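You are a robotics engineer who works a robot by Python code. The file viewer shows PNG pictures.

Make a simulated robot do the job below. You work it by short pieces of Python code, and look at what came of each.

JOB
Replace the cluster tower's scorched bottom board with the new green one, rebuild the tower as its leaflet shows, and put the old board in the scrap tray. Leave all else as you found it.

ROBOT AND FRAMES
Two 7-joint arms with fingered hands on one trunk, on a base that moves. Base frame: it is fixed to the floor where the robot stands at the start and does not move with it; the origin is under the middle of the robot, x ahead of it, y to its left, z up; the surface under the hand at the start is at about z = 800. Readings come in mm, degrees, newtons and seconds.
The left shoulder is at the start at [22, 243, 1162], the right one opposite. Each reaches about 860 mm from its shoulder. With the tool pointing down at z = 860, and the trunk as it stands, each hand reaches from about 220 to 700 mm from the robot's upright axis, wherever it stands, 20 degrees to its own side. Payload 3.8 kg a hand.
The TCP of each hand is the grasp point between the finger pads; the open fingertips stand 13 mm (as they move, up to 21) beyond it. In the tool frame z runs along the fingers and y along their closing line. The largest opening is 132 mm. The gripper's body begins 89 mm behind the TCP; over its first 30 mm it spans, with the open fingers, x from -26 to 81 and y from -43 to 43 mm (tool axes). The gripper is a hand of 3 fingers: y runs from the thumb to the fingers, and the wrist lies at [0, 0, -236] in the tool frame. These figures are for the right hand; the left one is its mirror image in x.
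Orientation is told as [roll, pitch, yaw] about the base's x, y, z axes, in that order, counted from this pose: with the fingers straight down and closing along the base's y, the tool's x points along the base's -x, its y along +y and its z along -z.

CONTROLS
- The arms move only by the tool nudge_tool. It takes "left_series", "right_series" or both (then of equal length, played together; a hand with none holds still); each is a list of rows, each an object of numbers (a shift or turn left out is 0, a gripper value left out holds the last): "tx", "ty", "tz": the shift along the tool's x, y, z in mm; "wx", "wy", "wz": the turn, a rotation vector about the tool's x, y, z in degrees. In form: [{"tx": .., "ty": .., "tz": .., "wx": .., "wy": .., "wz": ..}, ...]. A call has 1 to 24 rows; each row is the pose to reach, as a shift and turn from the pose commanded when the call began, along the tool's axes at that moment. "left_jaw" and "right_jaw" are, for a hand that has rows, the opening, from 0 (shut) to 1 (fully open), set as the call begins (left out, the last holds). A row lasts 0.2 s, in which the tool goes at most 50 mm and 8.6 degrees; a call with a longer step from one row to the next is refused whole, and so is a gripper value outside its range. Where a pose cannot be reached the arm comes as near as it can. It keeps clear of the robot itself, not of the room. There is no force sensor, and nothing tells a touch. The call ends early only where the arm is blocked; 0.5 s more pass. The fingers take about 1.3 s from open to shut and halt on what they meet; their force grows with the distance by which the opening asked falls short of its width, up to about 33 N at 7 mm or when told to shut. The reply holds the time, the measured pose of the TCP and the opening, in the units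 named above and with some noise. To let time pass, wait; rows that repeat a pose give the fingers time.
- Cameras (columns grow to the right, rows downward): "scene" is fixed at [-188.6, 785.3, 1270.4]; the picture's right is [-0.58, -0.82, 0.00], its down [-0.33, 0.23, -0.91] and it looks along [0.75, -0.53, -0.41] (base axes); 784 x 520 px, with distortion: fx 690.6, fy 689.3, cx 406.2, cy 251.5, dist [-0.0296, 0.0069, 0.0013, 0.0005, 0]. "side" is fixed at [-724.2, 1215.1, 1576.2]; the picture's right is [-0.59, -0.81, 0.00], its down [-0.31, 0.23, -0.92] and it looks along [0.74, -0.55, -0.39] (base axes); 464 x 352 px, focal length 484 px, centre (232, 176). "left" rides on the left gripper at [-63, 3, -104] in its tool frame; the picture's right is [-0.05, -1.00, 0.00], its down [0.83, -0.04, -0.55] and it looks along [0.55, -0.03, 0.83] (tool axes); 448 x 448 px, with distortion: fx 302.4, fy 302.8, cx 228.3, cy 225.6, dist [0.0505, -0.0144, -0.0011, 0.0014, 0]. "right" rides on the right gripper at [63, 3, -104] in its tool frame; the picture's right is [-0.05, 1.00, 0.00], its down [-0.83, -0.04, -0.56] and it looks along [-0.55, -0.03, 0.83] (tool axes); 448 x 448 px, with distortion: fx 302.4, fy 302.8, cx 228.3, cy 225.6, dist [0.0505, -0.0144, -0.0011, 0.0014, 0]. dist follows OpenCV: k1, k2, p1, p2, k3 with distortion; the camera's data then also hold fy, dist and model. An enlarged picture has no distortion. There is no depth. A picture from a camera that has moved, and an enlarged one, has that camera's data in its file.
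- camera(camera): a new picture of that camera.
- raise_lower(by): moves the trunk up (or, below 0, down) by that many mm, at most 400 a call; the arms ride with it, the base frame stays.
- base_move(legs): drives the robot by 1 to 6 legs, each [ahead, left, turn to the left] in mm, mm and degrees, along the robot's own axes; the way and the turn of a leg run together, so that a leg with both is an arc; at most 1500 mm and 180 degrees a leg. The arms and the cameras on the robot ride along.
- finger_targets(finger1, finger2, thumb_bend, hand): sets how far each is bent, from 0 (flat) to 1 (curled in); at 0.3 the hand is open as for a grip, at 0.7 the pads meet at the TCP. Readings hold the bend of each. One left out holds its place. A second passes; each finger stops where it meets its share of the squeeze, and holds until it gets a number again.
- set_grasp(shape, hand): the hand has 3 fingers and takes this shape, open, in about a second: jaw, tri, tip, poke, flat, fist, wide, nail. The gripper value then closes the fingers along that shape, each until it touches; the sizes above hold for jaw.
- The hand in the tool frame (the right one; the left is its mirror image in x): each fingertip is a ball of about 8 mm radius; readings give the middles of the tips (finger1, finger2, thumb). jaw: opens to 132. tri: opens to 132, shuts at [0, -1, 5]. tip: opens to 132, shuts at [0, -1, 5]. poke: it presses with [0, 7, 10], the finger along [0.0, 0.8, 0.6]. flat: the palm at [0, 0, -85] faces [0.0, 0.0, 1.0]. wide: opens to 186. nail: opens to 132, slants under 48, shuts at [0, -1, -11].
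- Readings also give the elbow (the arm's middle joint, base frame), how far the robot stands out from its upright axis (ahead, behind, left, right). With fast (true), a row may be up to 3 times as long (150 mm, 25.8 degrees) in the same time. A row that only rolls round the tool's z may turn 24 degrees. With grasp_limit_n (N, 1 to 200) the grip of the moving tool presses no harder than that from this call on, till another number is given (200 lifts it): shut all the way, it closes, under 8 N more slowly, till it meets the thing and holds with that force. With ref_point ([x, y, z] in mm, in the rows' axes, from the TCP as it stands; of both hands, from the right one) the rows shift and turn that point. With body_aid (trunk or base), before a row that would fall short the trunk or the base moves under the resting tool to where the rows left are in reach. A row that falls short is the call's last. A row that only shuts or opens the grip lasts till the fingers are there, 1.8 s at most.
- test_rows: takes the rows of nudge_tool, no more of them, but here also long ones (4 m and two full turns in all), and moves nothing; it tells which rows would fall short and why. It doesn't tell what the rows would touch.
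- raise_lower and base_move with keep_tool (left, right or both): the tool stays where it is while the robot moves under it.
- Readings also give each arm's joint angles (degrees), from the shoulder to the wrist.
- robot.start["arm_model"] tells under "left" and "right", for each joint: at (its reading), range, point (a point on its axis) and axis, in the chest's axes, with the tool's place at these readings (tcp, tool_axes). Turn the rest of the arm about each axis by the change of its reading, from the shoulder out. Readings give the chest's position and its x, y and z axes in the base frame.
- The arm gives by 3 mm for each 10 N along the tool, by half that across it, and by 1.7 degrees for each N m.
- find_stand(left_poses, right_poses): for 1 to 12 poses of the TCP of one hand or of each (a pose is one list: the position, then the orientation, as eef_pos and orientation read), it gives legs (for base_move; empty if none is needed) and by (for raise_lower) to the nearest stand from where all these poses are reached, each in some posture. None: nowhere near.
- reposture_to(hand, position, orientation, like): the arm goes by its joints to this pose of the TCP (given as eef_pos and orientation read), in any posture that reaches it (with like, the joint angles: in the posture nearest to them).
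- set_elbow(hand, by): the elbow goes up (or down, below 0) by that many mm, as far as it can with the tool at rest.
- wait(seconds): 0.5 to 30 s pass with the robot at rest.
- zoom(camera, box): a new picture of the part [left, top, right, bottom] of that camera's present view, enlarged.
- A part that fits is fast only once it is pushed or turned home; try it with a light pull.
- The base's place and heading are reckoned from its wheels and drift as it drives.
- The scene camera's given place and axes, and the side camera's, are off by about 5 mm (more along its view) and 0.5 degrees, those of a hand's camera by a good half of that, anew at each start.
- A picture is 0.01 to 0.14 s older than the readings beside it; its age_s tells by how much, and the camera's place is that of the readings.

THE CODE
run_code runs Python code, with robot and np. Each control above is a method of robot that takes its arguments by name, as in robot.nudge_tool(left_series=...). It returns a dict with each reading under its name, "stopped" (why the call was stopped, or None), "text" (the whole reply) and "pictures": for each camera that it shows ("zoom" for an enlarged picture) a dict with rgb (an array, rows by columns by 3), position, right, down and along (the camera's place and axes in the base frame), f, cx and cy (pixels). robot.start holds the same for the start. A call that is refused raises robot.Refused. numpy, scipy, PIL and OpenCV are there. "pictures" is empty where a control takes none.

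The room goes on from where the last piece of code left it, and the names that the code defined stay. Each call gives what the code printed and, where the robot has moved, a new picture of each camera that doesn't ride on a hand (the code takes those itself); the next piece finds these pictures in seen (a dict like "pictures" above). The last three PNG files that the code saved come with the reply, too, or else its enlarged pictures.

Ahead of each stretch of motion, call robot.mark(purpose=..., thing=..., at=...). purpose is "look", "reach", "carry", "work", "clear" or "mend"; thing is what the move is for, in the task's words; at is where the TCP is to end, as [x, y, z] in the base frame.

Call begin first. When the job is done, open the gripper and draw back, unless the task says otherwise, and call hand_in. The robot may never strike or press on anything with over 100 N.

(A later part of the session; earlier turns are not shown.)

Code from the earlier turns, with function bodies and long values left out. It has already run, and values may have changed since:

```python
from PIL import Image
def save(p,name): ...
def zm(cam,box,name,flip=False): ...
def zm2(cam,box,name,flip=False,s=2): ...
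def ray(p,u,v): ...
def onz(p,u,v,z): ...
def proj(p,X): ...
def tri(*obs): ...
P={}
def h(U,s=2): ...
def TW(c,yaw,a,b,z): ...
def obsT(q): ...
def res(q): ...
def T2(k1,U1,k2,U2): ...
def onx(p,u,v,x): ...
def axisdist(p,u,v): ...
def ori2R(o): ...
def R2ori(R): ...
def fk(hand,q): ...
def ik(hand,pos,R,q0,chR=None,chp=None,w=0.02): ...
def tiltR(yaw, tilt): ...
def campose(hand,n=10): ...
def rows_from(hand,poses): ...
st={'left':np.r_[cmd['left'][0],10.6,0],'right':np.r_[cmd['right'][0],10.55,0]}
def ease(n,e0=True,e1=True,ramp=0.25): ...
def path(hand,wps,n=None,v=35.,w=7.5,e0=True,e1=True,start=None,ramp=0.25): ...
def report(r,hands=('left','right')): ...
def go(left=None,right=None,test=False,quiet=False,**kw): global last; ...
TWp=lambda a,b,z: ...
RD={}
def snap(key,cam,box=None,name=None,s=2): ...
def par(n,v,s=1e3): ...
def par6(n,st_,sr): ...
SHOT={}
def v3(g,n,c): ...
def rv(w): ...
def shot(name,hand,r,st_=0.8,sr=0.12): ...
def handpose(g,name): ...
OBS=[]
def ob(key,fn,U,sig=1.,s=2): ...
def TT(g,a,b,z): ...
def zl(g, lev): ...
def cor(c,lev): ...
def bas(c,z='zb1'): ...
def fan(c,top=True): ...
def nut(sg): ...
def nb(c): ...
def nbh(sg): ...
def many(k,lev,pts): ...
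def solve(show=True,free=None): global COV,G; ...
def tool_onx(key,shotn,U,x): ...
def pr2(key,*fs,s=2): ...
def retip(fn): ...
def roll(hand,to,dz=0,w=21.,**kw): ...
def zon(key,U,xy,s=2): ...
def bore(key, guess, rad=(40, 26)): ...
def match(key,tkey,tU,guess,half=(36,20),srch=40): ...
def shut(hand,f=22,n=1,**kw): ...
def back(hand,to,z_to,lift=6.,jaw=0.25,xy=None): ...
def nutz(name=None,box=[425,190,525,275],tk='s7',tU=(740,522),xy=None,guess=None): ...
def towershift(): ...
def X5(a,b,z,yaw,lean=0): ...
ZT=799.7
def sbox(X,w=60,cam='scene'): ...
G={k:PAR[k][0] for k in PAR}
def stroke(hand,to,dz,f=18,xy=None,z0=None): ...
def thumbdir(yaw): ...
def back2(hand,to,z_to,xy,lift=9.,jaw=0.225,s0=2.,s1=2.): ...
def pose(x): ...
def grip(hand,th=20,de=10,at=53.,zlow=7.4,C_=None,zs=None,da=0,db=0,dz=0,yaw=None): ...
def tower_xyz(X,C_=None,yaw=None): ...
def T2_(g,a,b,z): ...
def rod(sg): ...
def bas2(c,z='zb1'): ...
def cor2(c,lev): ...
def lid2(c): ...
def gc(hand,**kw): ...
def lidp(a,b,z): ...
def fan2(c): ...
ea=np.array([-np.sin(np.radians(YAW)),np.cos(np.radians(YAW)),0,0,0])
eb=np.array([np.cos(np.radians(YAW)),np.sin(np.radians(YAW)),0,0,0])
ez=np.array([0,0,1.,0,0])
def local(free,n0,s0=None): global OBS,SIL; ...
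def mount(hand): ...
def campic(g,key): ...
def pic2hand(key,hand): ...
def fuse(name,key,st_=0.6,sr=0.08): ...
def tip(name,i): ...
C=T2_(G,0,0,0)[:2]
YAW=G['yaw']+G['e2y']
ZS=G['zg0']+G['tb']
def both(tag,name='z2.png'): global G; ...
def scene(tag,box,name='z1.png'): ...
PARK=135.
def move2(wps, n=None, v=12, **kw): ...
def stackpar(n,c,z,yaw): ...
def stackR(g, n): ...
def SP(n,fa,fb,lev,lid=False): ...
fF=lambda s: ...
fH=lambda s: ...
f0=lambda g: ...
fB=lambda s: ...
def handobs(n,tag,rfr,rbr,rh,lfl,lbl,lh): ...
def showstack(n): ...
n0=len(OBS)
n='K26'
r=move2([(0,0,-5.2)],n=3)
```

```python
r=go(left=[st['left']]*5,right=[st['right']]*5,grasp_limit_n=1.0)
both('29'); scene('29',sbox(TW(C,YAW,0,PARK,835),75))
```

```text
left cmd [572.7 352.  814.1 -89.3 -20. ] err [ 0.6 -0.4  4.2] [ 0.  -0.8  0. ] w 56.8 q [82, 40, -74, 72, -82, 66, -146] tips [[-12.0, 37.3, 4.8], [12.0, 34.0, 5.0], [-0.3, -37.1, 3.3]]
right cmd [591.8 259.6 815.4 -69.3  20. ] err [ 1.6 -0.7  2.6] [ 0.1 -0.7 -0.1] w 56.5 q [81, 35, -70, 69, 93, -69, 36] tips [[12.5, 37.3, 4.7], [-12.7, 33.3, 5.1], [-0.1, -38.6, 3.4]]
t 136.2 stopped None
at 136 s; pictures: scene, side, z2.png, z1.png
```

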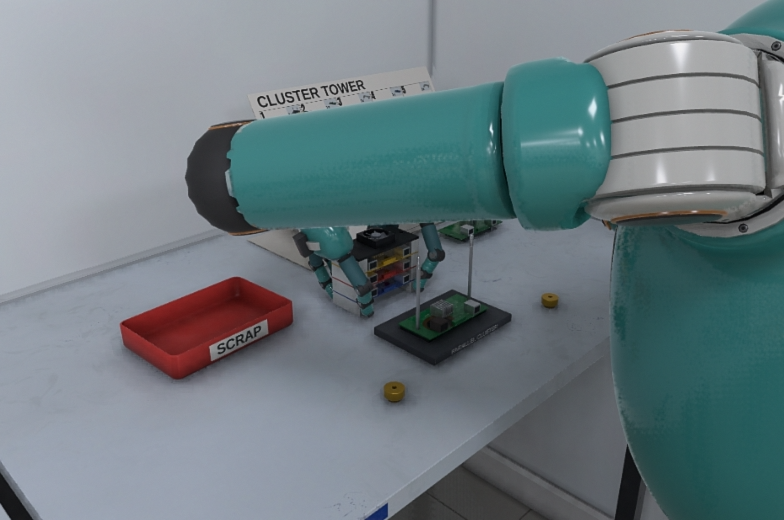

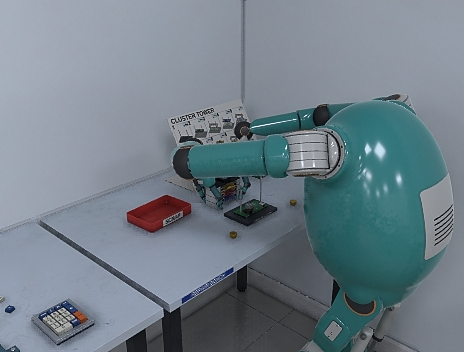

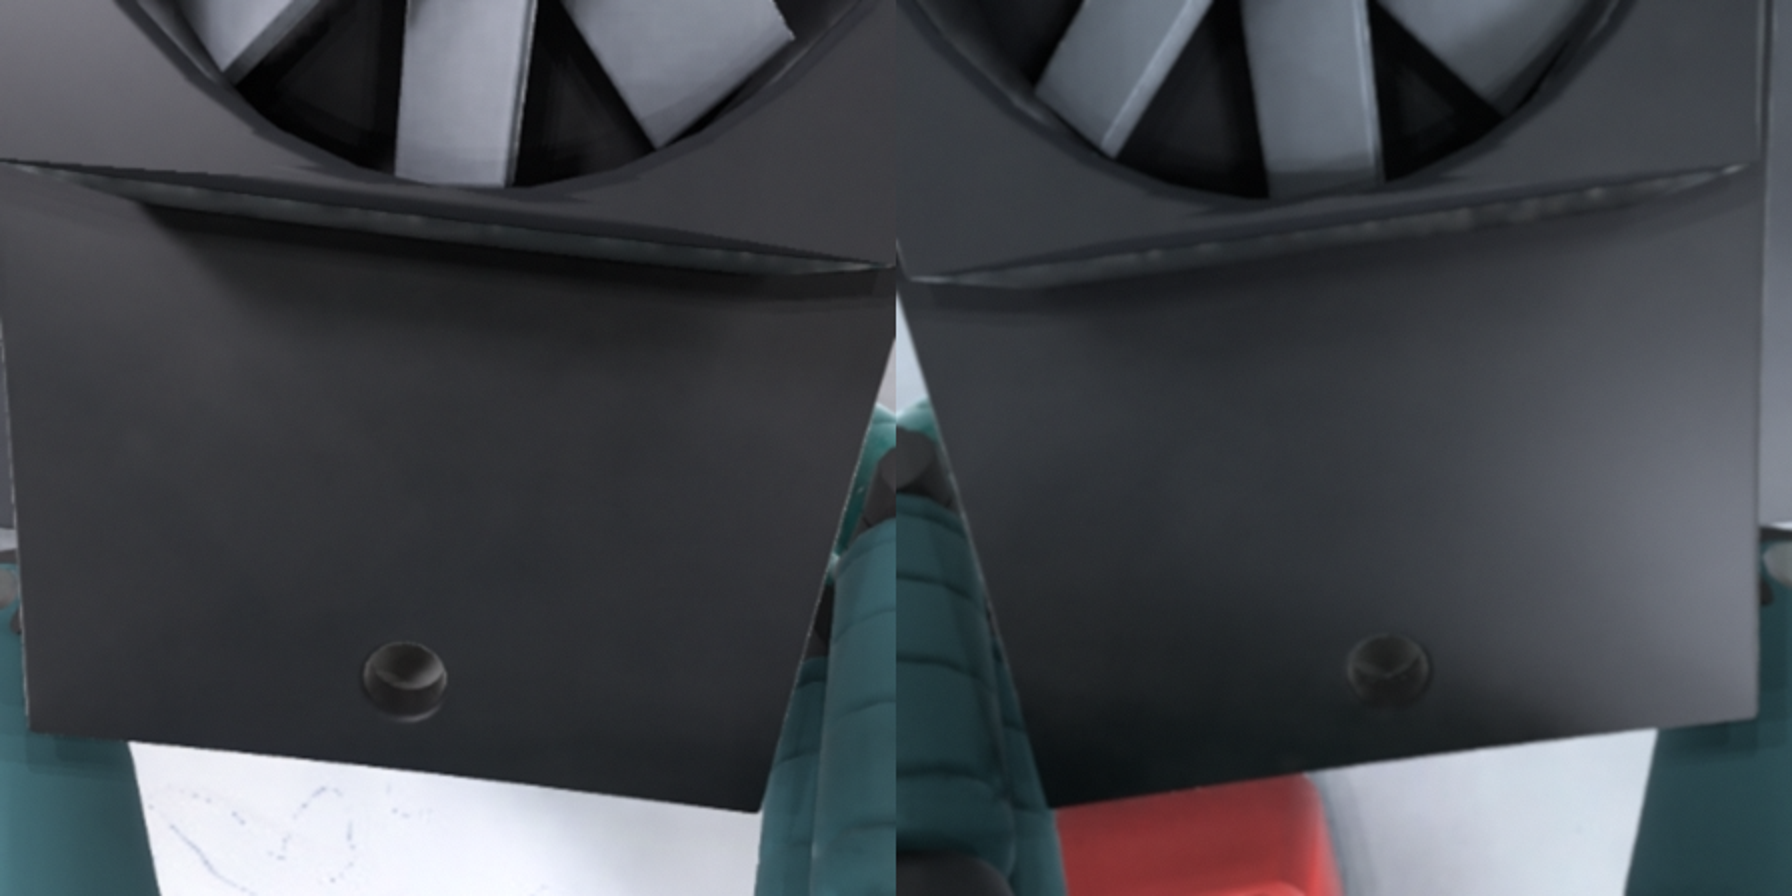

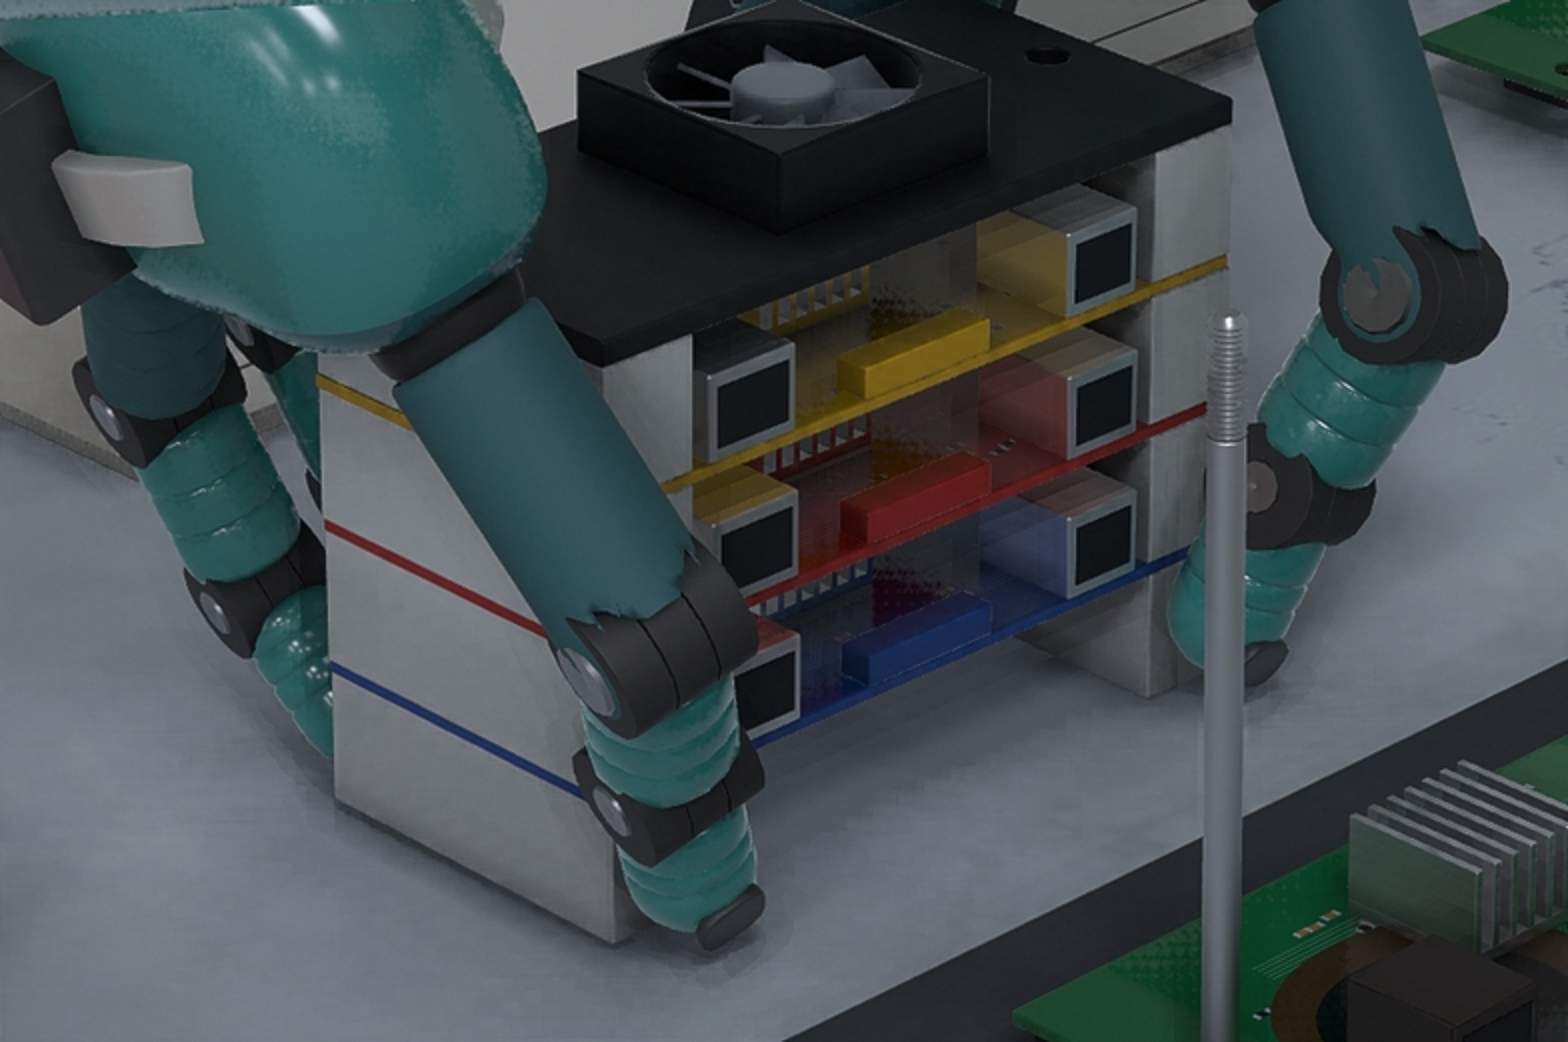

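```python
last=robot.wait(seconds=1.0); report(last)
scene('30',sbox(TW(C,YAW,0,PARK,835),75)); scene('30b',[325,285,385,325],'z2.png')
```

```text
left cmd [572.7 352.  814.1 -89.3 -20. ] err [ 0.6 -0.4  4.3] [ 0.  -0.8  0. ] w 56.9 q [82, 40, -74, 72, -82, 66, -146] tips [[-12.0, 38.9, 5.0], [12.0, 34.0, 5.0], [-0.3, -37.1, 3.3]]
right cmd [591.8 259.6 815.4 -69.3  20. ] err [ 1.6 -0.8  2.8] [ 0.  -0.7 -0.1] w 56.4 q [81, 35, -70, 69, 93, -69, 36] tips [[12.5, 37.3, 4.7], [-12.7, 33.3, 5.1], [0.0, -39.4, 4.5]]
t 137.2 stopped None
at 137 s; pictures: scene, side, z1.png, z2.png
```

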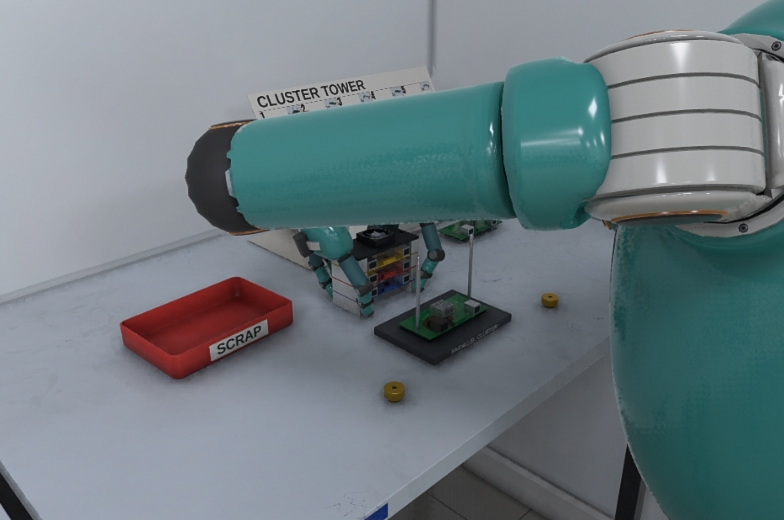

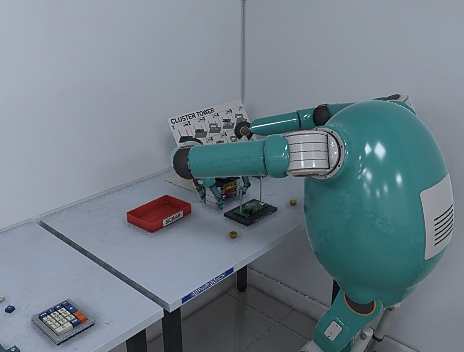

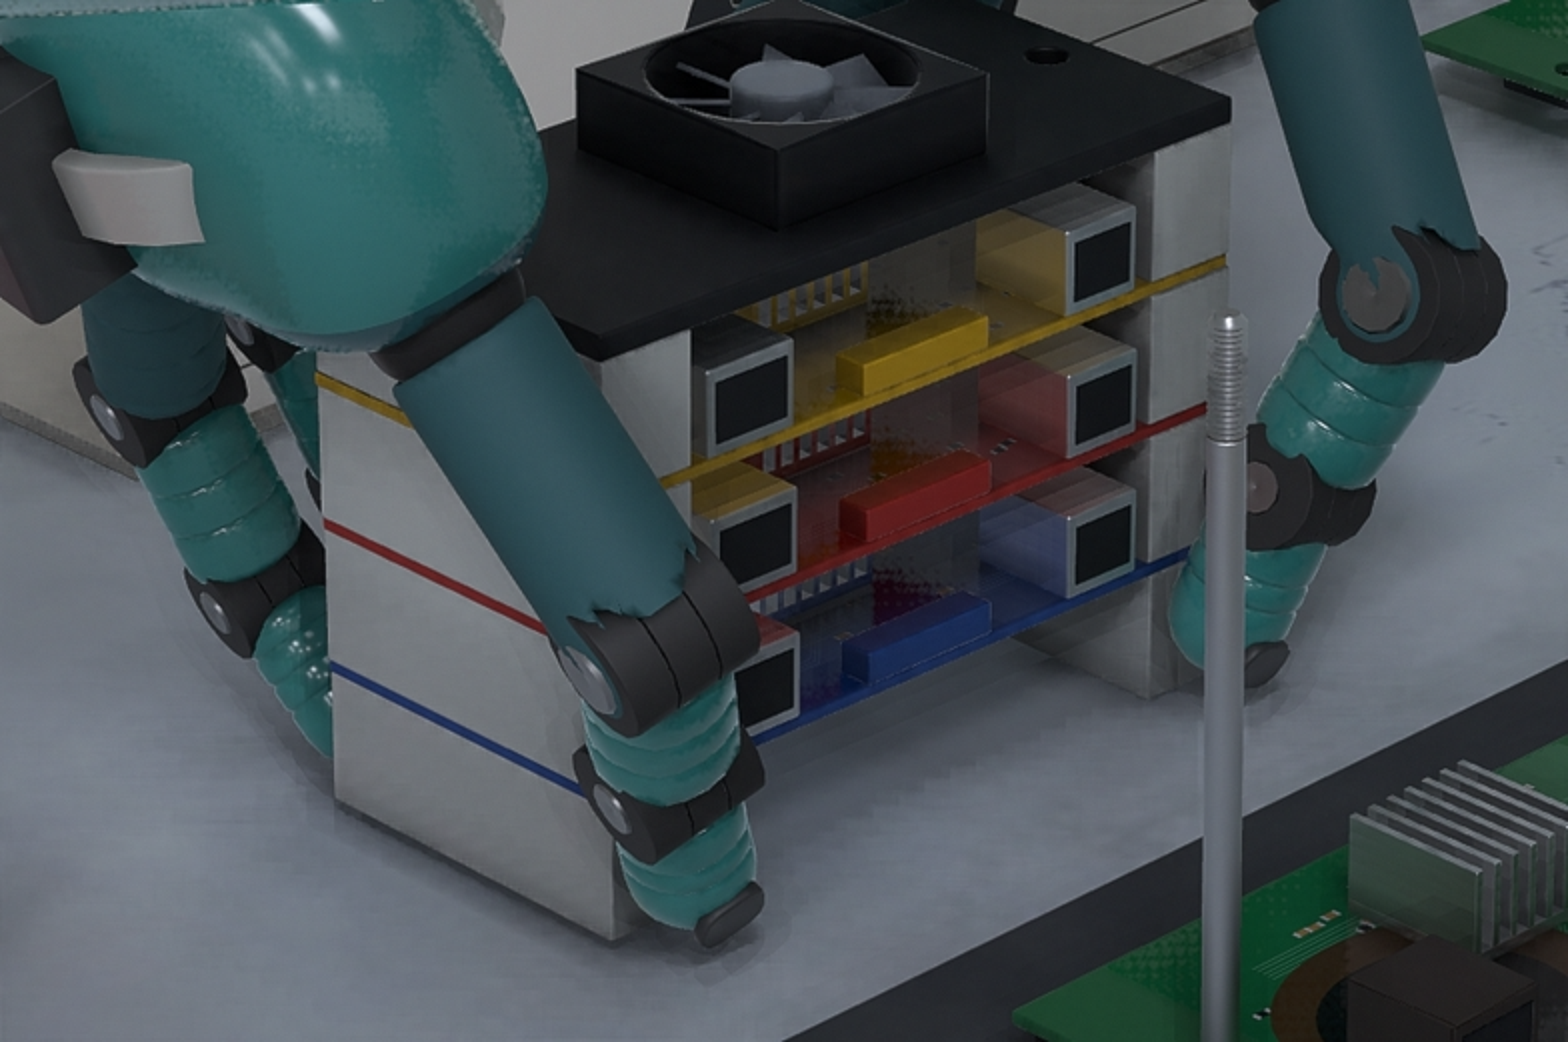

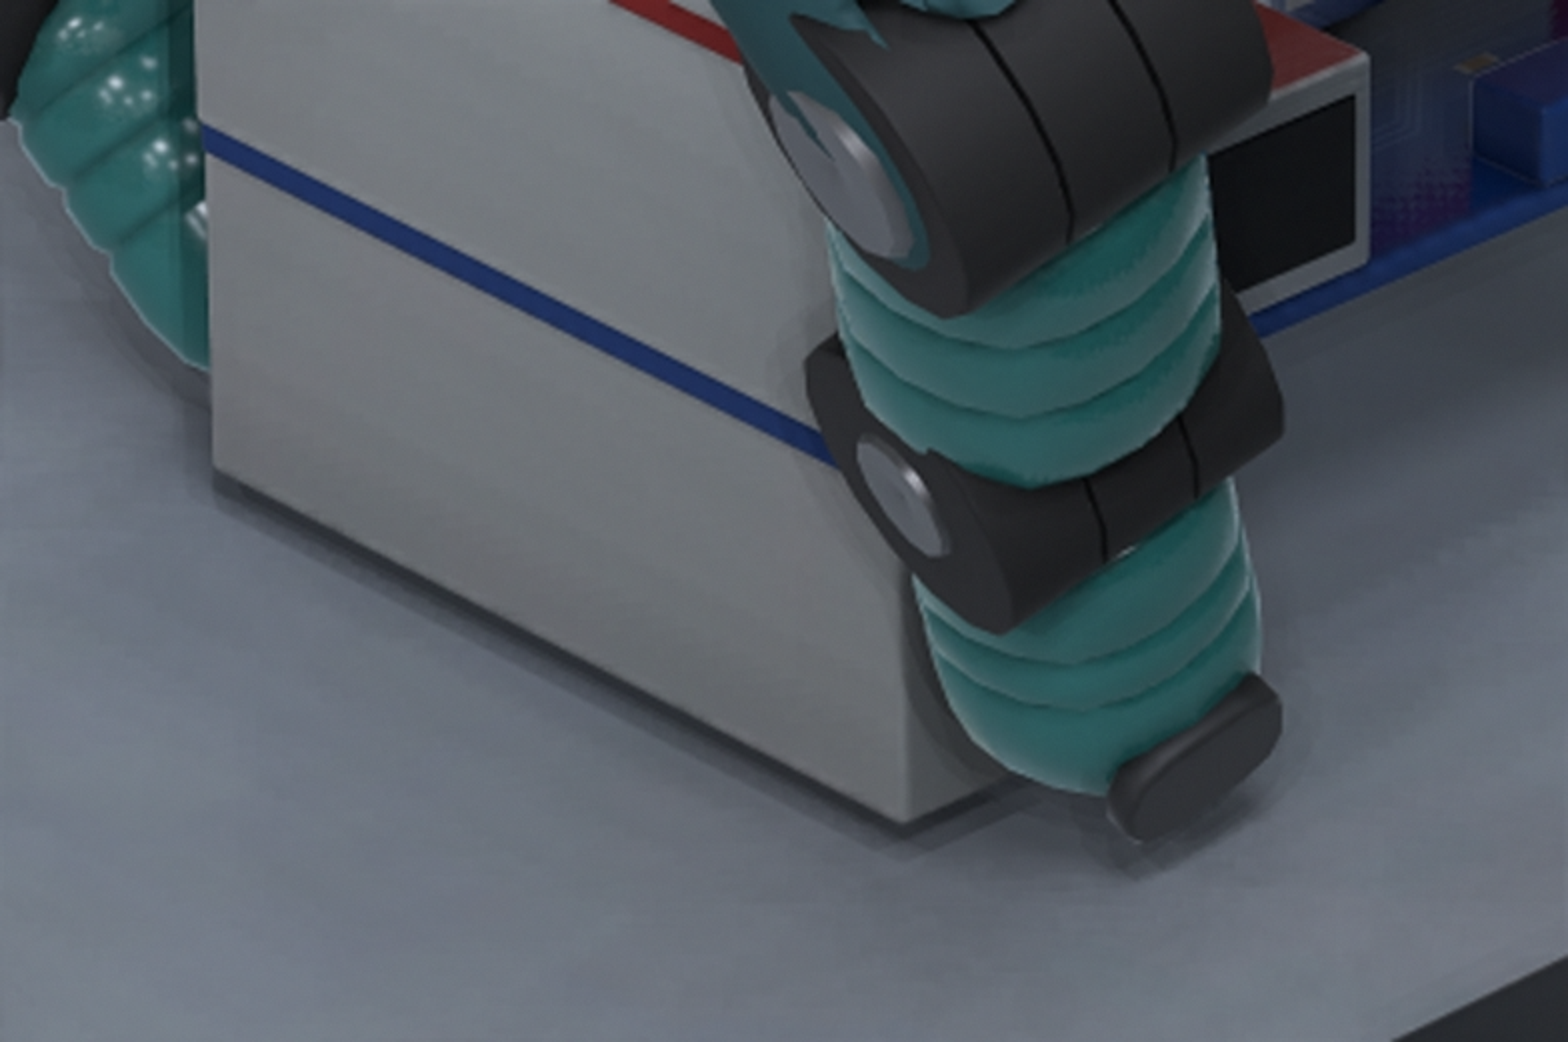

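```python
robot.mark(purpose='clear',thing='stack of boards and spacers',at=(st['left']+70*ea+30*ez)[:3].tolist())
PL,PR=st['left'].copy(),st['right'].copy()
r=go(left=[PL+d*ea for d in(1,2,3,4)],right=[PR-d*ea for d in(0.7,1.5,2.3,3)])
scene('31',sbox(TW(C,YAW,0,PARK,835),75)); scene('31b',[325,285,385,325],'z2.png')
```

```text
left cmd [571.9 355.9 814.1 -89.3 -20. ] err [-0.5 -2.7  4.2] [-0.3 -0.8 -0.3] w 56.9 q [82, 40, -74, 73, -82, 66, -146] tips [[-12.0, 38.9, 5.0], [11.5, 34.9, 4.6], [-0.3, -37.1, 3.3]]
right cmd [592.3 256.6 815.4 -69.3  20. ] err [-0.9  1.8  2.9] [ 0.4 -0.7  0.1] w 56.3 q [81, 36, -70, 70, 94, -69, 36] tips [[12.5, 37.3, 4.7], [-12.0, 34.3, 6.2], [-0.3, -37.4, 4.2]]
t 138.4 stopped None
at 138 s; pictures: scene, side, z1.png, z2.png
```

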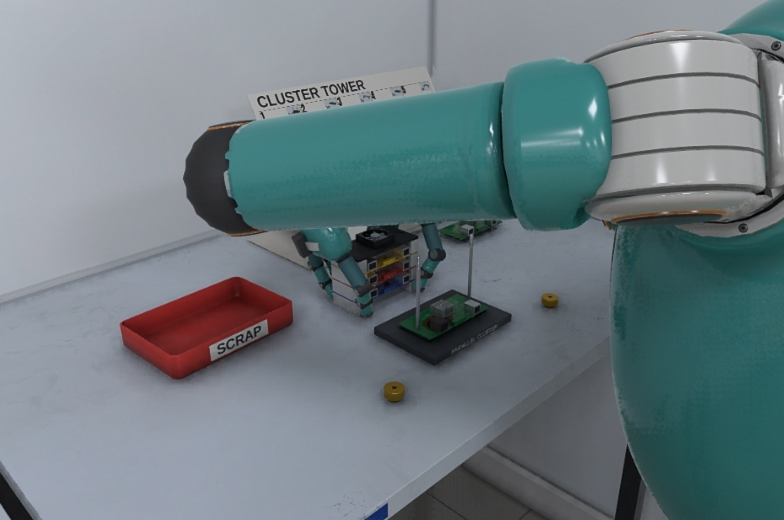

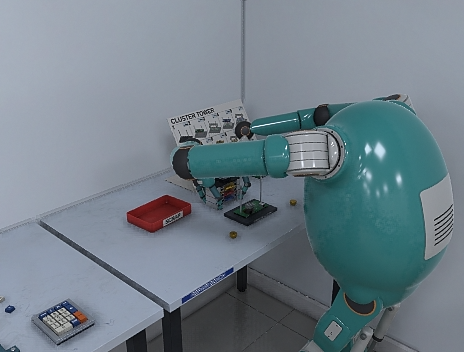

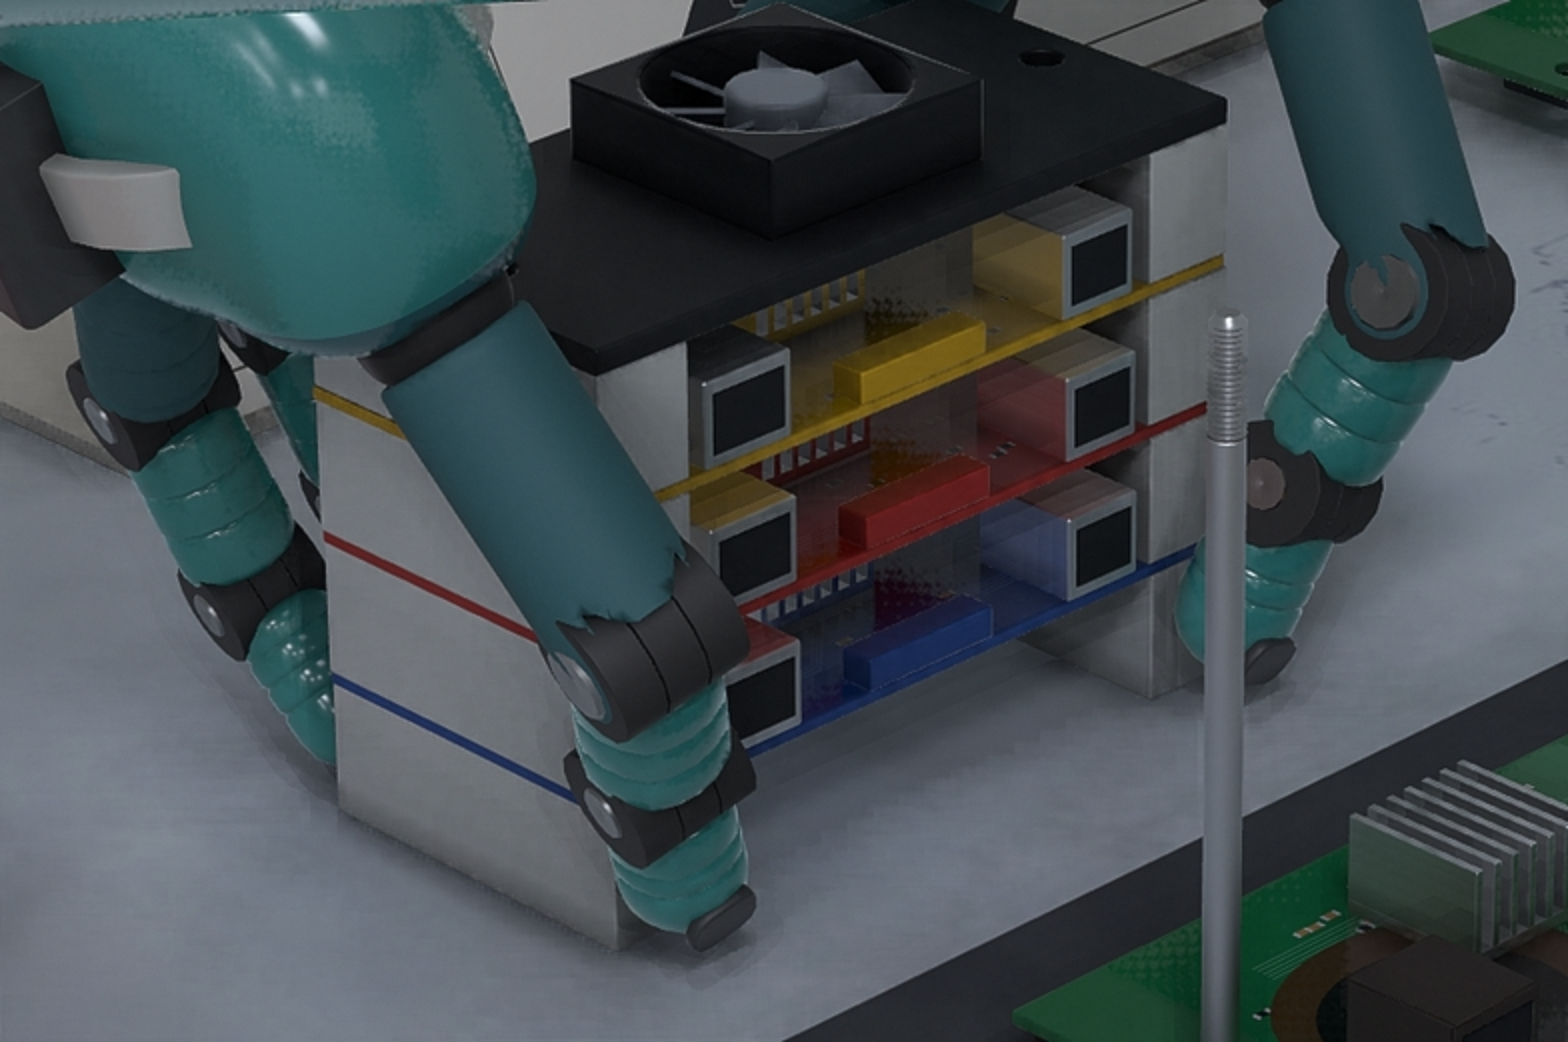

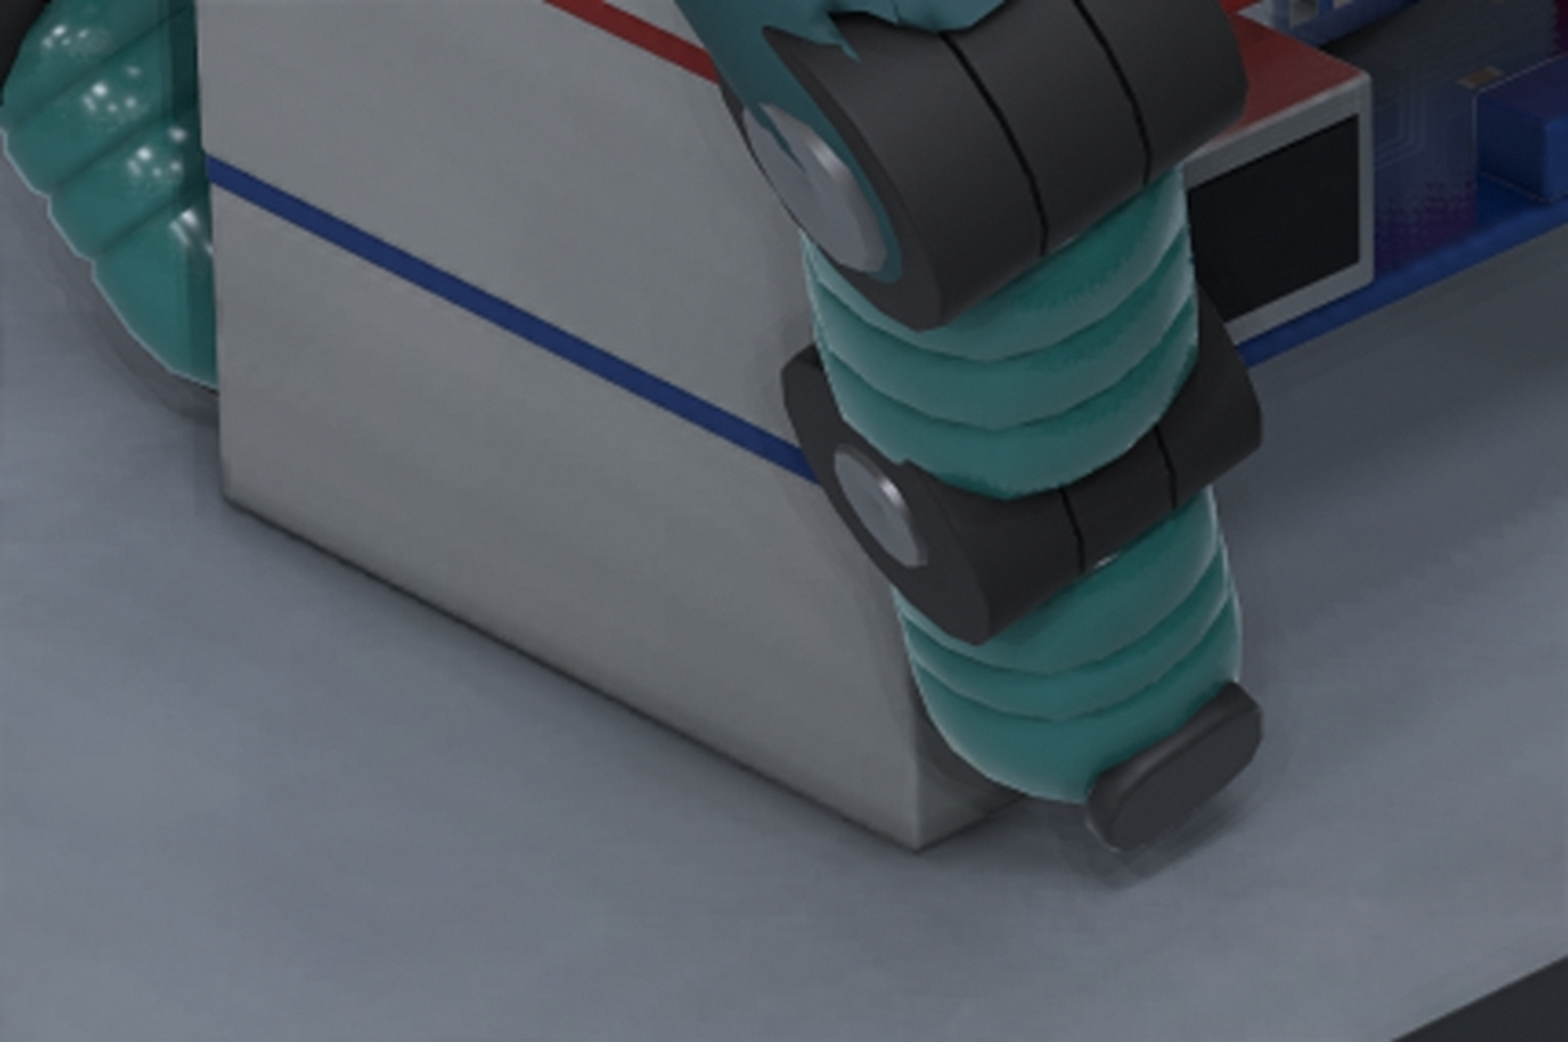

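```python
NB=np.array([G['nx'],G['ny']])
def nbxyz(X): return tower_xyz(X,NB,G['nyaw'])-[0,0,G['nz']]
def T3(*o):
    X,e=tri(*[(campic(G,k),*h(U)) for k,U in o]); return X,np.round(e,2)
for nme,o in dict(hsBL=[('s14',(519,78)),('r_nb',(546,594)),('r2_nb',(544,507))],hsFL=[('s14',(762,153)),('r_nb',(517,484)),('r2_nb',(406,483))],hsFR=[('s14',(957,75)),('r_nb',(380,512)),('r2_nb',(354,574))],hsBR=[('s14',(712,6)),('r_nb',(413,619)),('r2_nb',(487,598))],
   barFL=[('s14',(1000,368)),('r2_nb',(258,400))],portFL=[('s14',(738,372)),('r_nb',(677,319)),('r2_nb',(341,307))]).items():
    X,e=T3(*o); print(nme,nbxyz(X),e)
cs=campic(G,'s_full')
for nme,U,z in [('leafBL',(313,270),ZT),('leafBR',(479,212),ZT)]: print(nme,tower_xyz(onz(cs,*U,z)))
X=onz(cs,313,270,ZT); o,d=ray(cs,248,94); A=ea[:3]; t=((X-o)@A)/(d@A); print('leaf top',tower_xyz(o+t*d))
print('new board',tower_xyz(np.r_[NB,G['nz']]),G['nyaw'])
scene('32',[110,265,305,390]); SHOT['r1']=('right','R1')
Image.fromarray(P['r1']['rgb'][100:250,310:448]).resize((138*6,150*6),Image.BICUBIC).save('z2.png')
```

```text
hsBL [10.91 16.   14.39] [0.2  0.29 0.14]
hsFL [11.12 -6.52 14.86] [0.24 0.09 0.3 ]
hsFR [-10.99  -5.9   14.33] [0.01 0.11 0.11]
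hsBR [-11.18  16.52  13.76] [0.15 0.11 0.17]
barFL [ 11.92 -28.85   5.04] [0.14 0.14]
portFL [ 41.01 -29.02  12.99] [0.09 0.22 0.19]
leafBL [  5.24 278.57 799.7 ]
leafBR [-397.84  259.16  799.7 ]
leaf top [   5.26  424.32 1065.08]
new board [-300.22  202.22  812.85] 10.927201658048991
at 138 s; pictures: z1.png, z2.png
```

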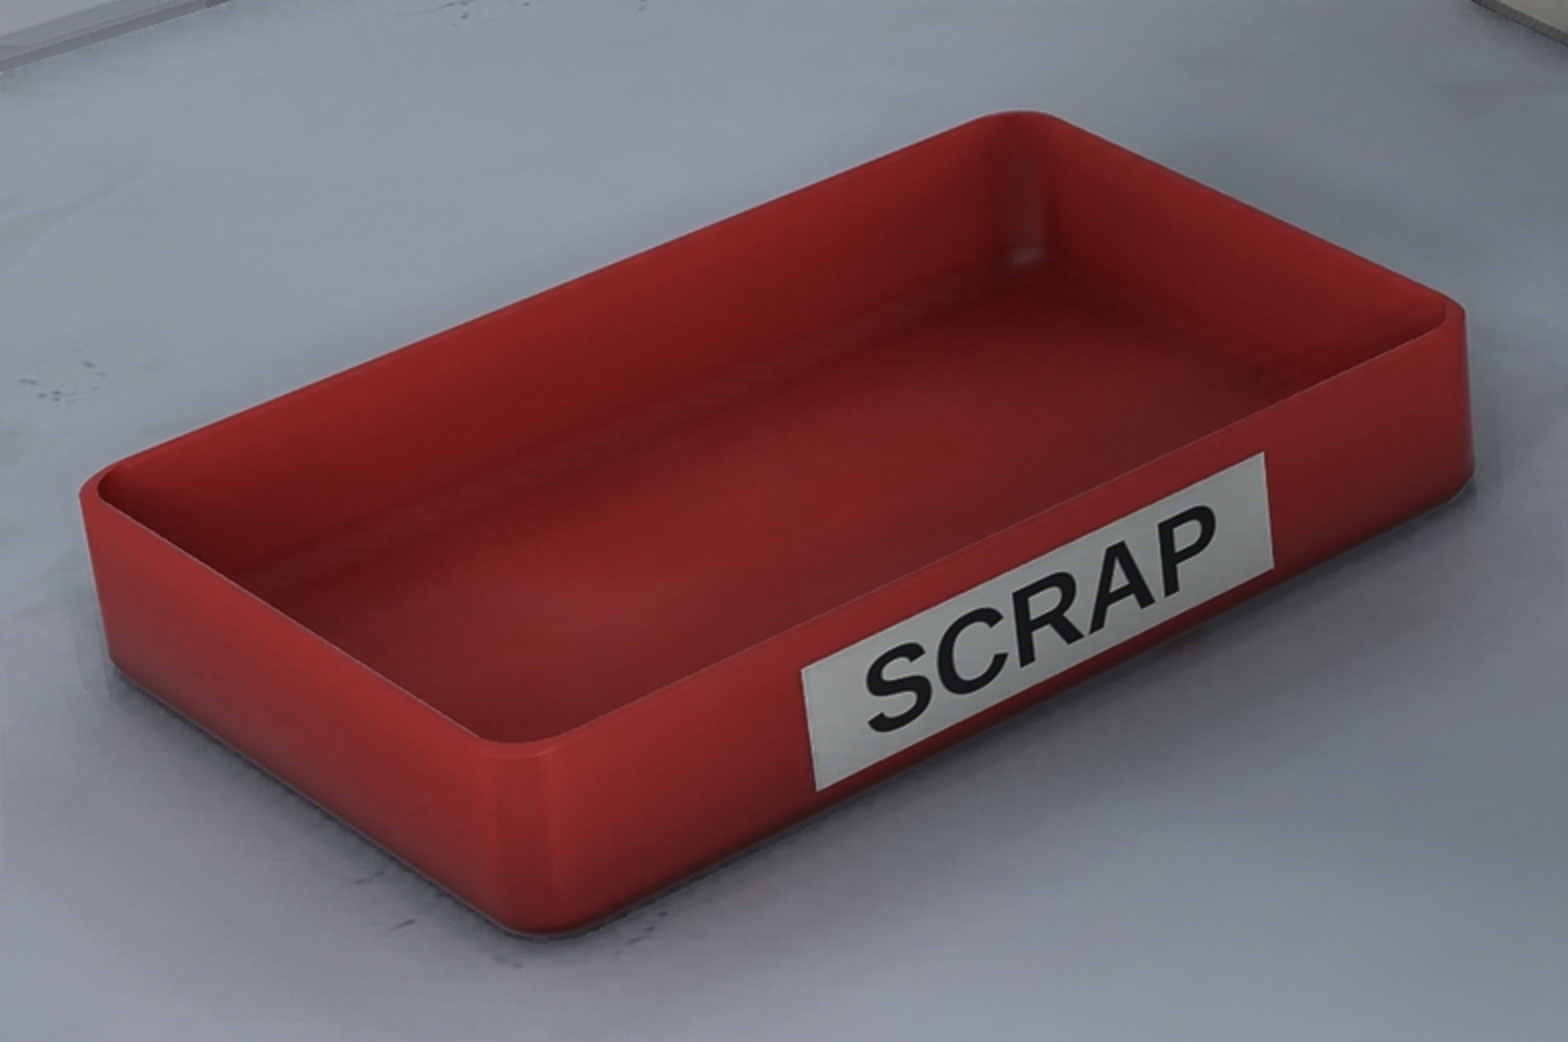

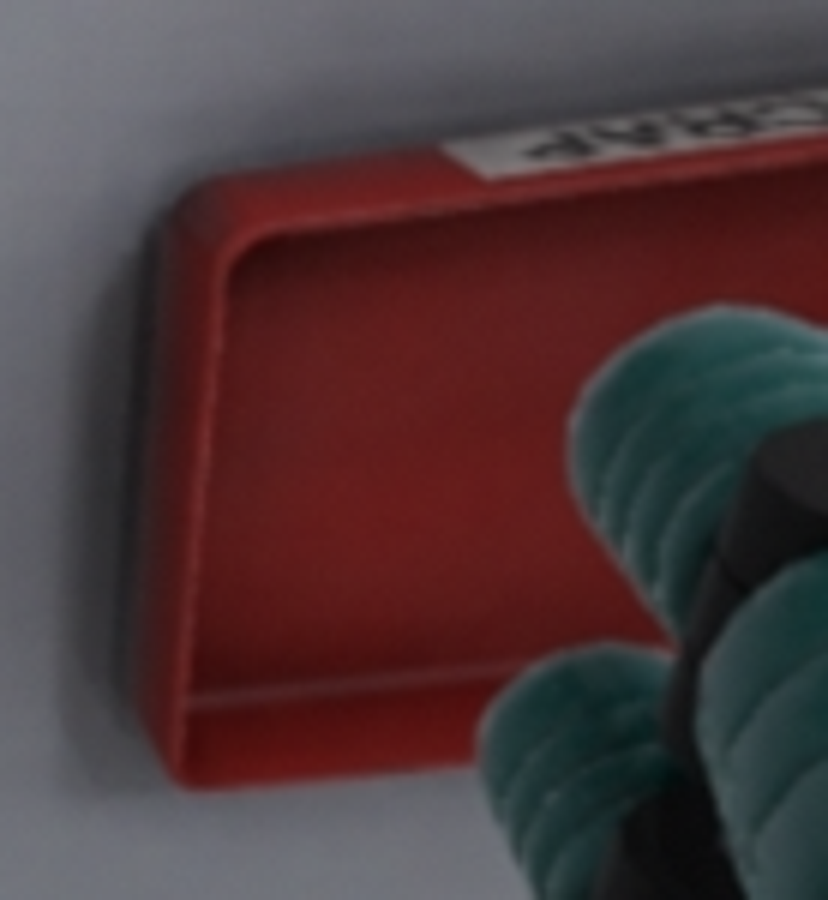

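```python
c=campic(G,'s32')
b=[onz(c,*h(U),ZT) for U in [(540,940),(1478,480),(110,664)]]; print(tower_xyz(b))
for z in (828,832,836): print(z,tower_xyz([onz(c,*h(U),z) for U in [(520,755),(1468,312),(80,495),(1025,110)]]).round(0).tolist())
def hsgrip(hand,c,yaw,ztop,dz=0,lean=6,da=0,db=0):
    sg=1 if hand=='left' else -1
    x=np.r_[TW(c,yaw,da,5.+db,ztop+10.6+dz),yaw-90,-sg*lean]; x[:3]-=4.6*pose(x)[1][:,2]; return x
xl,xr=st['left'].copy(),st['right'].copy()
OB=hsgrip('left',C,YAW,ZS); NBG=hsgrip('right',NB,G['nyaw'],G['nz'])
l0=[xl+3*ez-1.5*ea,xl+6*ez-1*ea]; r0=[xr+2*ez+1*ea,xr+5*ez+1*ea]
pl=np.vstack([l0,path('left',[xl+38*ea+22*ez,np.r_[(xl+62*ea+85*ez-25*eb)[:3],-86,-15],np.r_[(OB+62*ea+45*eb+132*ez)[:3],-82,-9],OB+122*ez],start=l0[-1],n=16,ramp=0.2)])
pr=np.vstack([r0,path('right',[xr-38*ea+22*ez,np.r_[(xr-120*ea+15*eb+62*ez)[:3],-73,14],NBG+62*ez],start=r0[-1],n=16,ramp=0.2)])
print(tower_xyz(pl[:,:3]).round(0).tolist()); print(tower_xyz(pr[:,:3]).round(0).tolist())
go(left=pl,right=pr,test=True)
```

```text
[[318.4  148.21 799.7 ]
 [133.07 161.02 799.7 ]
 [328.19 271.38 799.7 ]]
828 [[314.0, 154.0, 828.0], [128.0, 168.0, 828.0], [326.0, 277.0, 828.0], [136.0, 293.0, 828.0]]
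832 [[317.0, 148.0, 832.0], [132.0, 162.0, 832.0], [328.0, 270.0, 832.0], [141.0, 286.0, 832.0]]
836 [[320.0, 142.0, 836.0], [136.0, 156.0, 836.0], [331.0, 263.0, 836.0], [145.0, 278.0, 836.0]]
[[50.0, 134.0, 817.0], [50.0, 134.0, 820.0], [58.0, 135.0, 822.0], [72.0, 135.0, 826.0], [88.0, 134.0, 835.0], [98.0, 130.0, 850.0], [106.0, 122.0, 870.0], [112.0, 113.0, 891.0], [113.0, 103.0, 909.0], [106.0, 92.0, 928.0], [95.0, 79.0, 947.0], [81.0, 66.0, 961.0], [66.0, 53.0, 969.0], [52.0, 41.0, 969.0], [36.0, 29.0, 968.0], [19.0, 17.0, 965.0], [7.0, 9.0, 961.0], [0.0, 5.0, 959.0]]
[[-49.0, 136.0, 817.0], [-49.0, 136.0, 820.0], [-55.0, 135.0, 823.0], [-66.0, 135.0, 828.0], [-84.0, 135.0, 835.0], [-102.0, 137.0, 844.0], [-120.0, 139.0, 855.0], [-138.0, 143.0, 865.0], [-156.0, 147.0, 873.0], [-174.0, 152.0, 878.0], [-192.0, 157.0, 881.0], [-210.0, 164.0, 884.0], [-229.0, 171.0, 886.0], [-247.0, 179.0, 888.0], [-266.0, 188.0, 889.0], [-283.0, 197.0, 890.0], [-295.0, 204.0, 890.0], [-301.0, 207.0, 890.0]]
18 rows: every row is in reach
left fingertips at the last pose, as now bent (base frame): [[495.0, 277.0, 955.0], [487.0, 300.0, 953.0], [418.0, 275.0, 955.0]]
right fingertips at the last pose, as now bent (base frame): [[744.0, 42.0, 887.0], [745.0, 18.0, 883.0], [673.0, 16.0, 887.0]]
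at 138 s; pictures: scene, side
```

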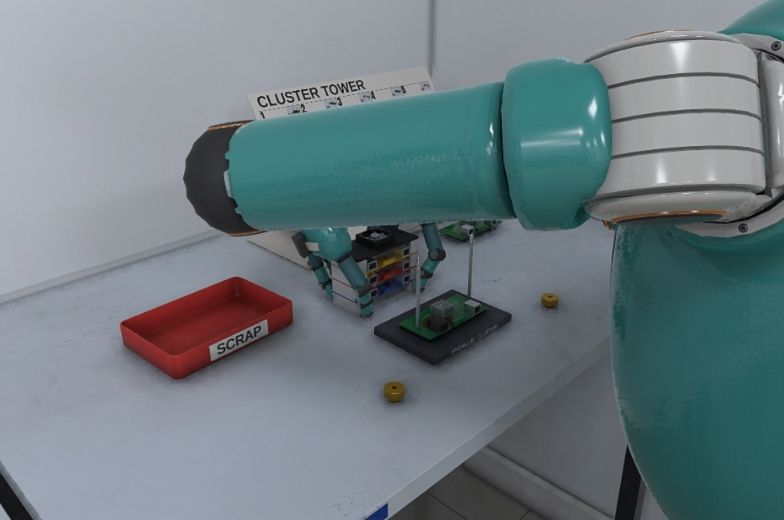

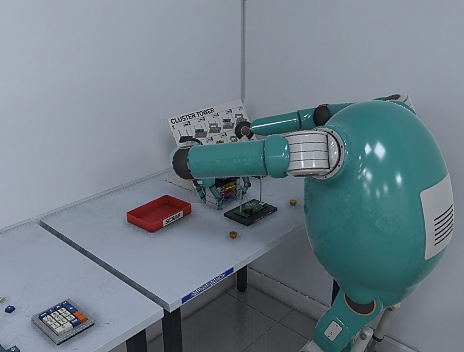

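```python
robot.mark(purpose='reach',thing='scorched bottom board and new green board',at=OB[:3].tolist())
r=go(left=pl,right=pr,left_jaw=0.58,right_jaw=0.58,grasp_limit_n=12); print(r['left_elbow'])
both('33'); scene('33',[315,205,525,365])
```

```text
left cmd [454.6 282.1 958.9 -79.3  -6. ] err [-1.2  0.1  1.4] [-0.1 -0.  -0.3] w 76.2 q [101, 44, -76, 107, -84, 80, -96] tips [[-11.6, 45.5, 6.1], [11.6, 45.7, 5.1], [-0.5, -46.8, 3.7]]
right cmd [709.3  23.8 890.  -79.1   6. ] err [ 1.4 -0.8  0.7] [-0.   0.1 -0. ] w 76.4 q [86, 51, -70, 54, 94, -83, 20] tips [[12.0, 46.8, 5.2], [-11.7, 45.8, 6.2], [0.5, -46.8, 4.3]]
t 142.6 stopped None
[338.8, 585.6, 1213.3]
at 143 s; pictures: scene, side, z2.png, z1.png
```

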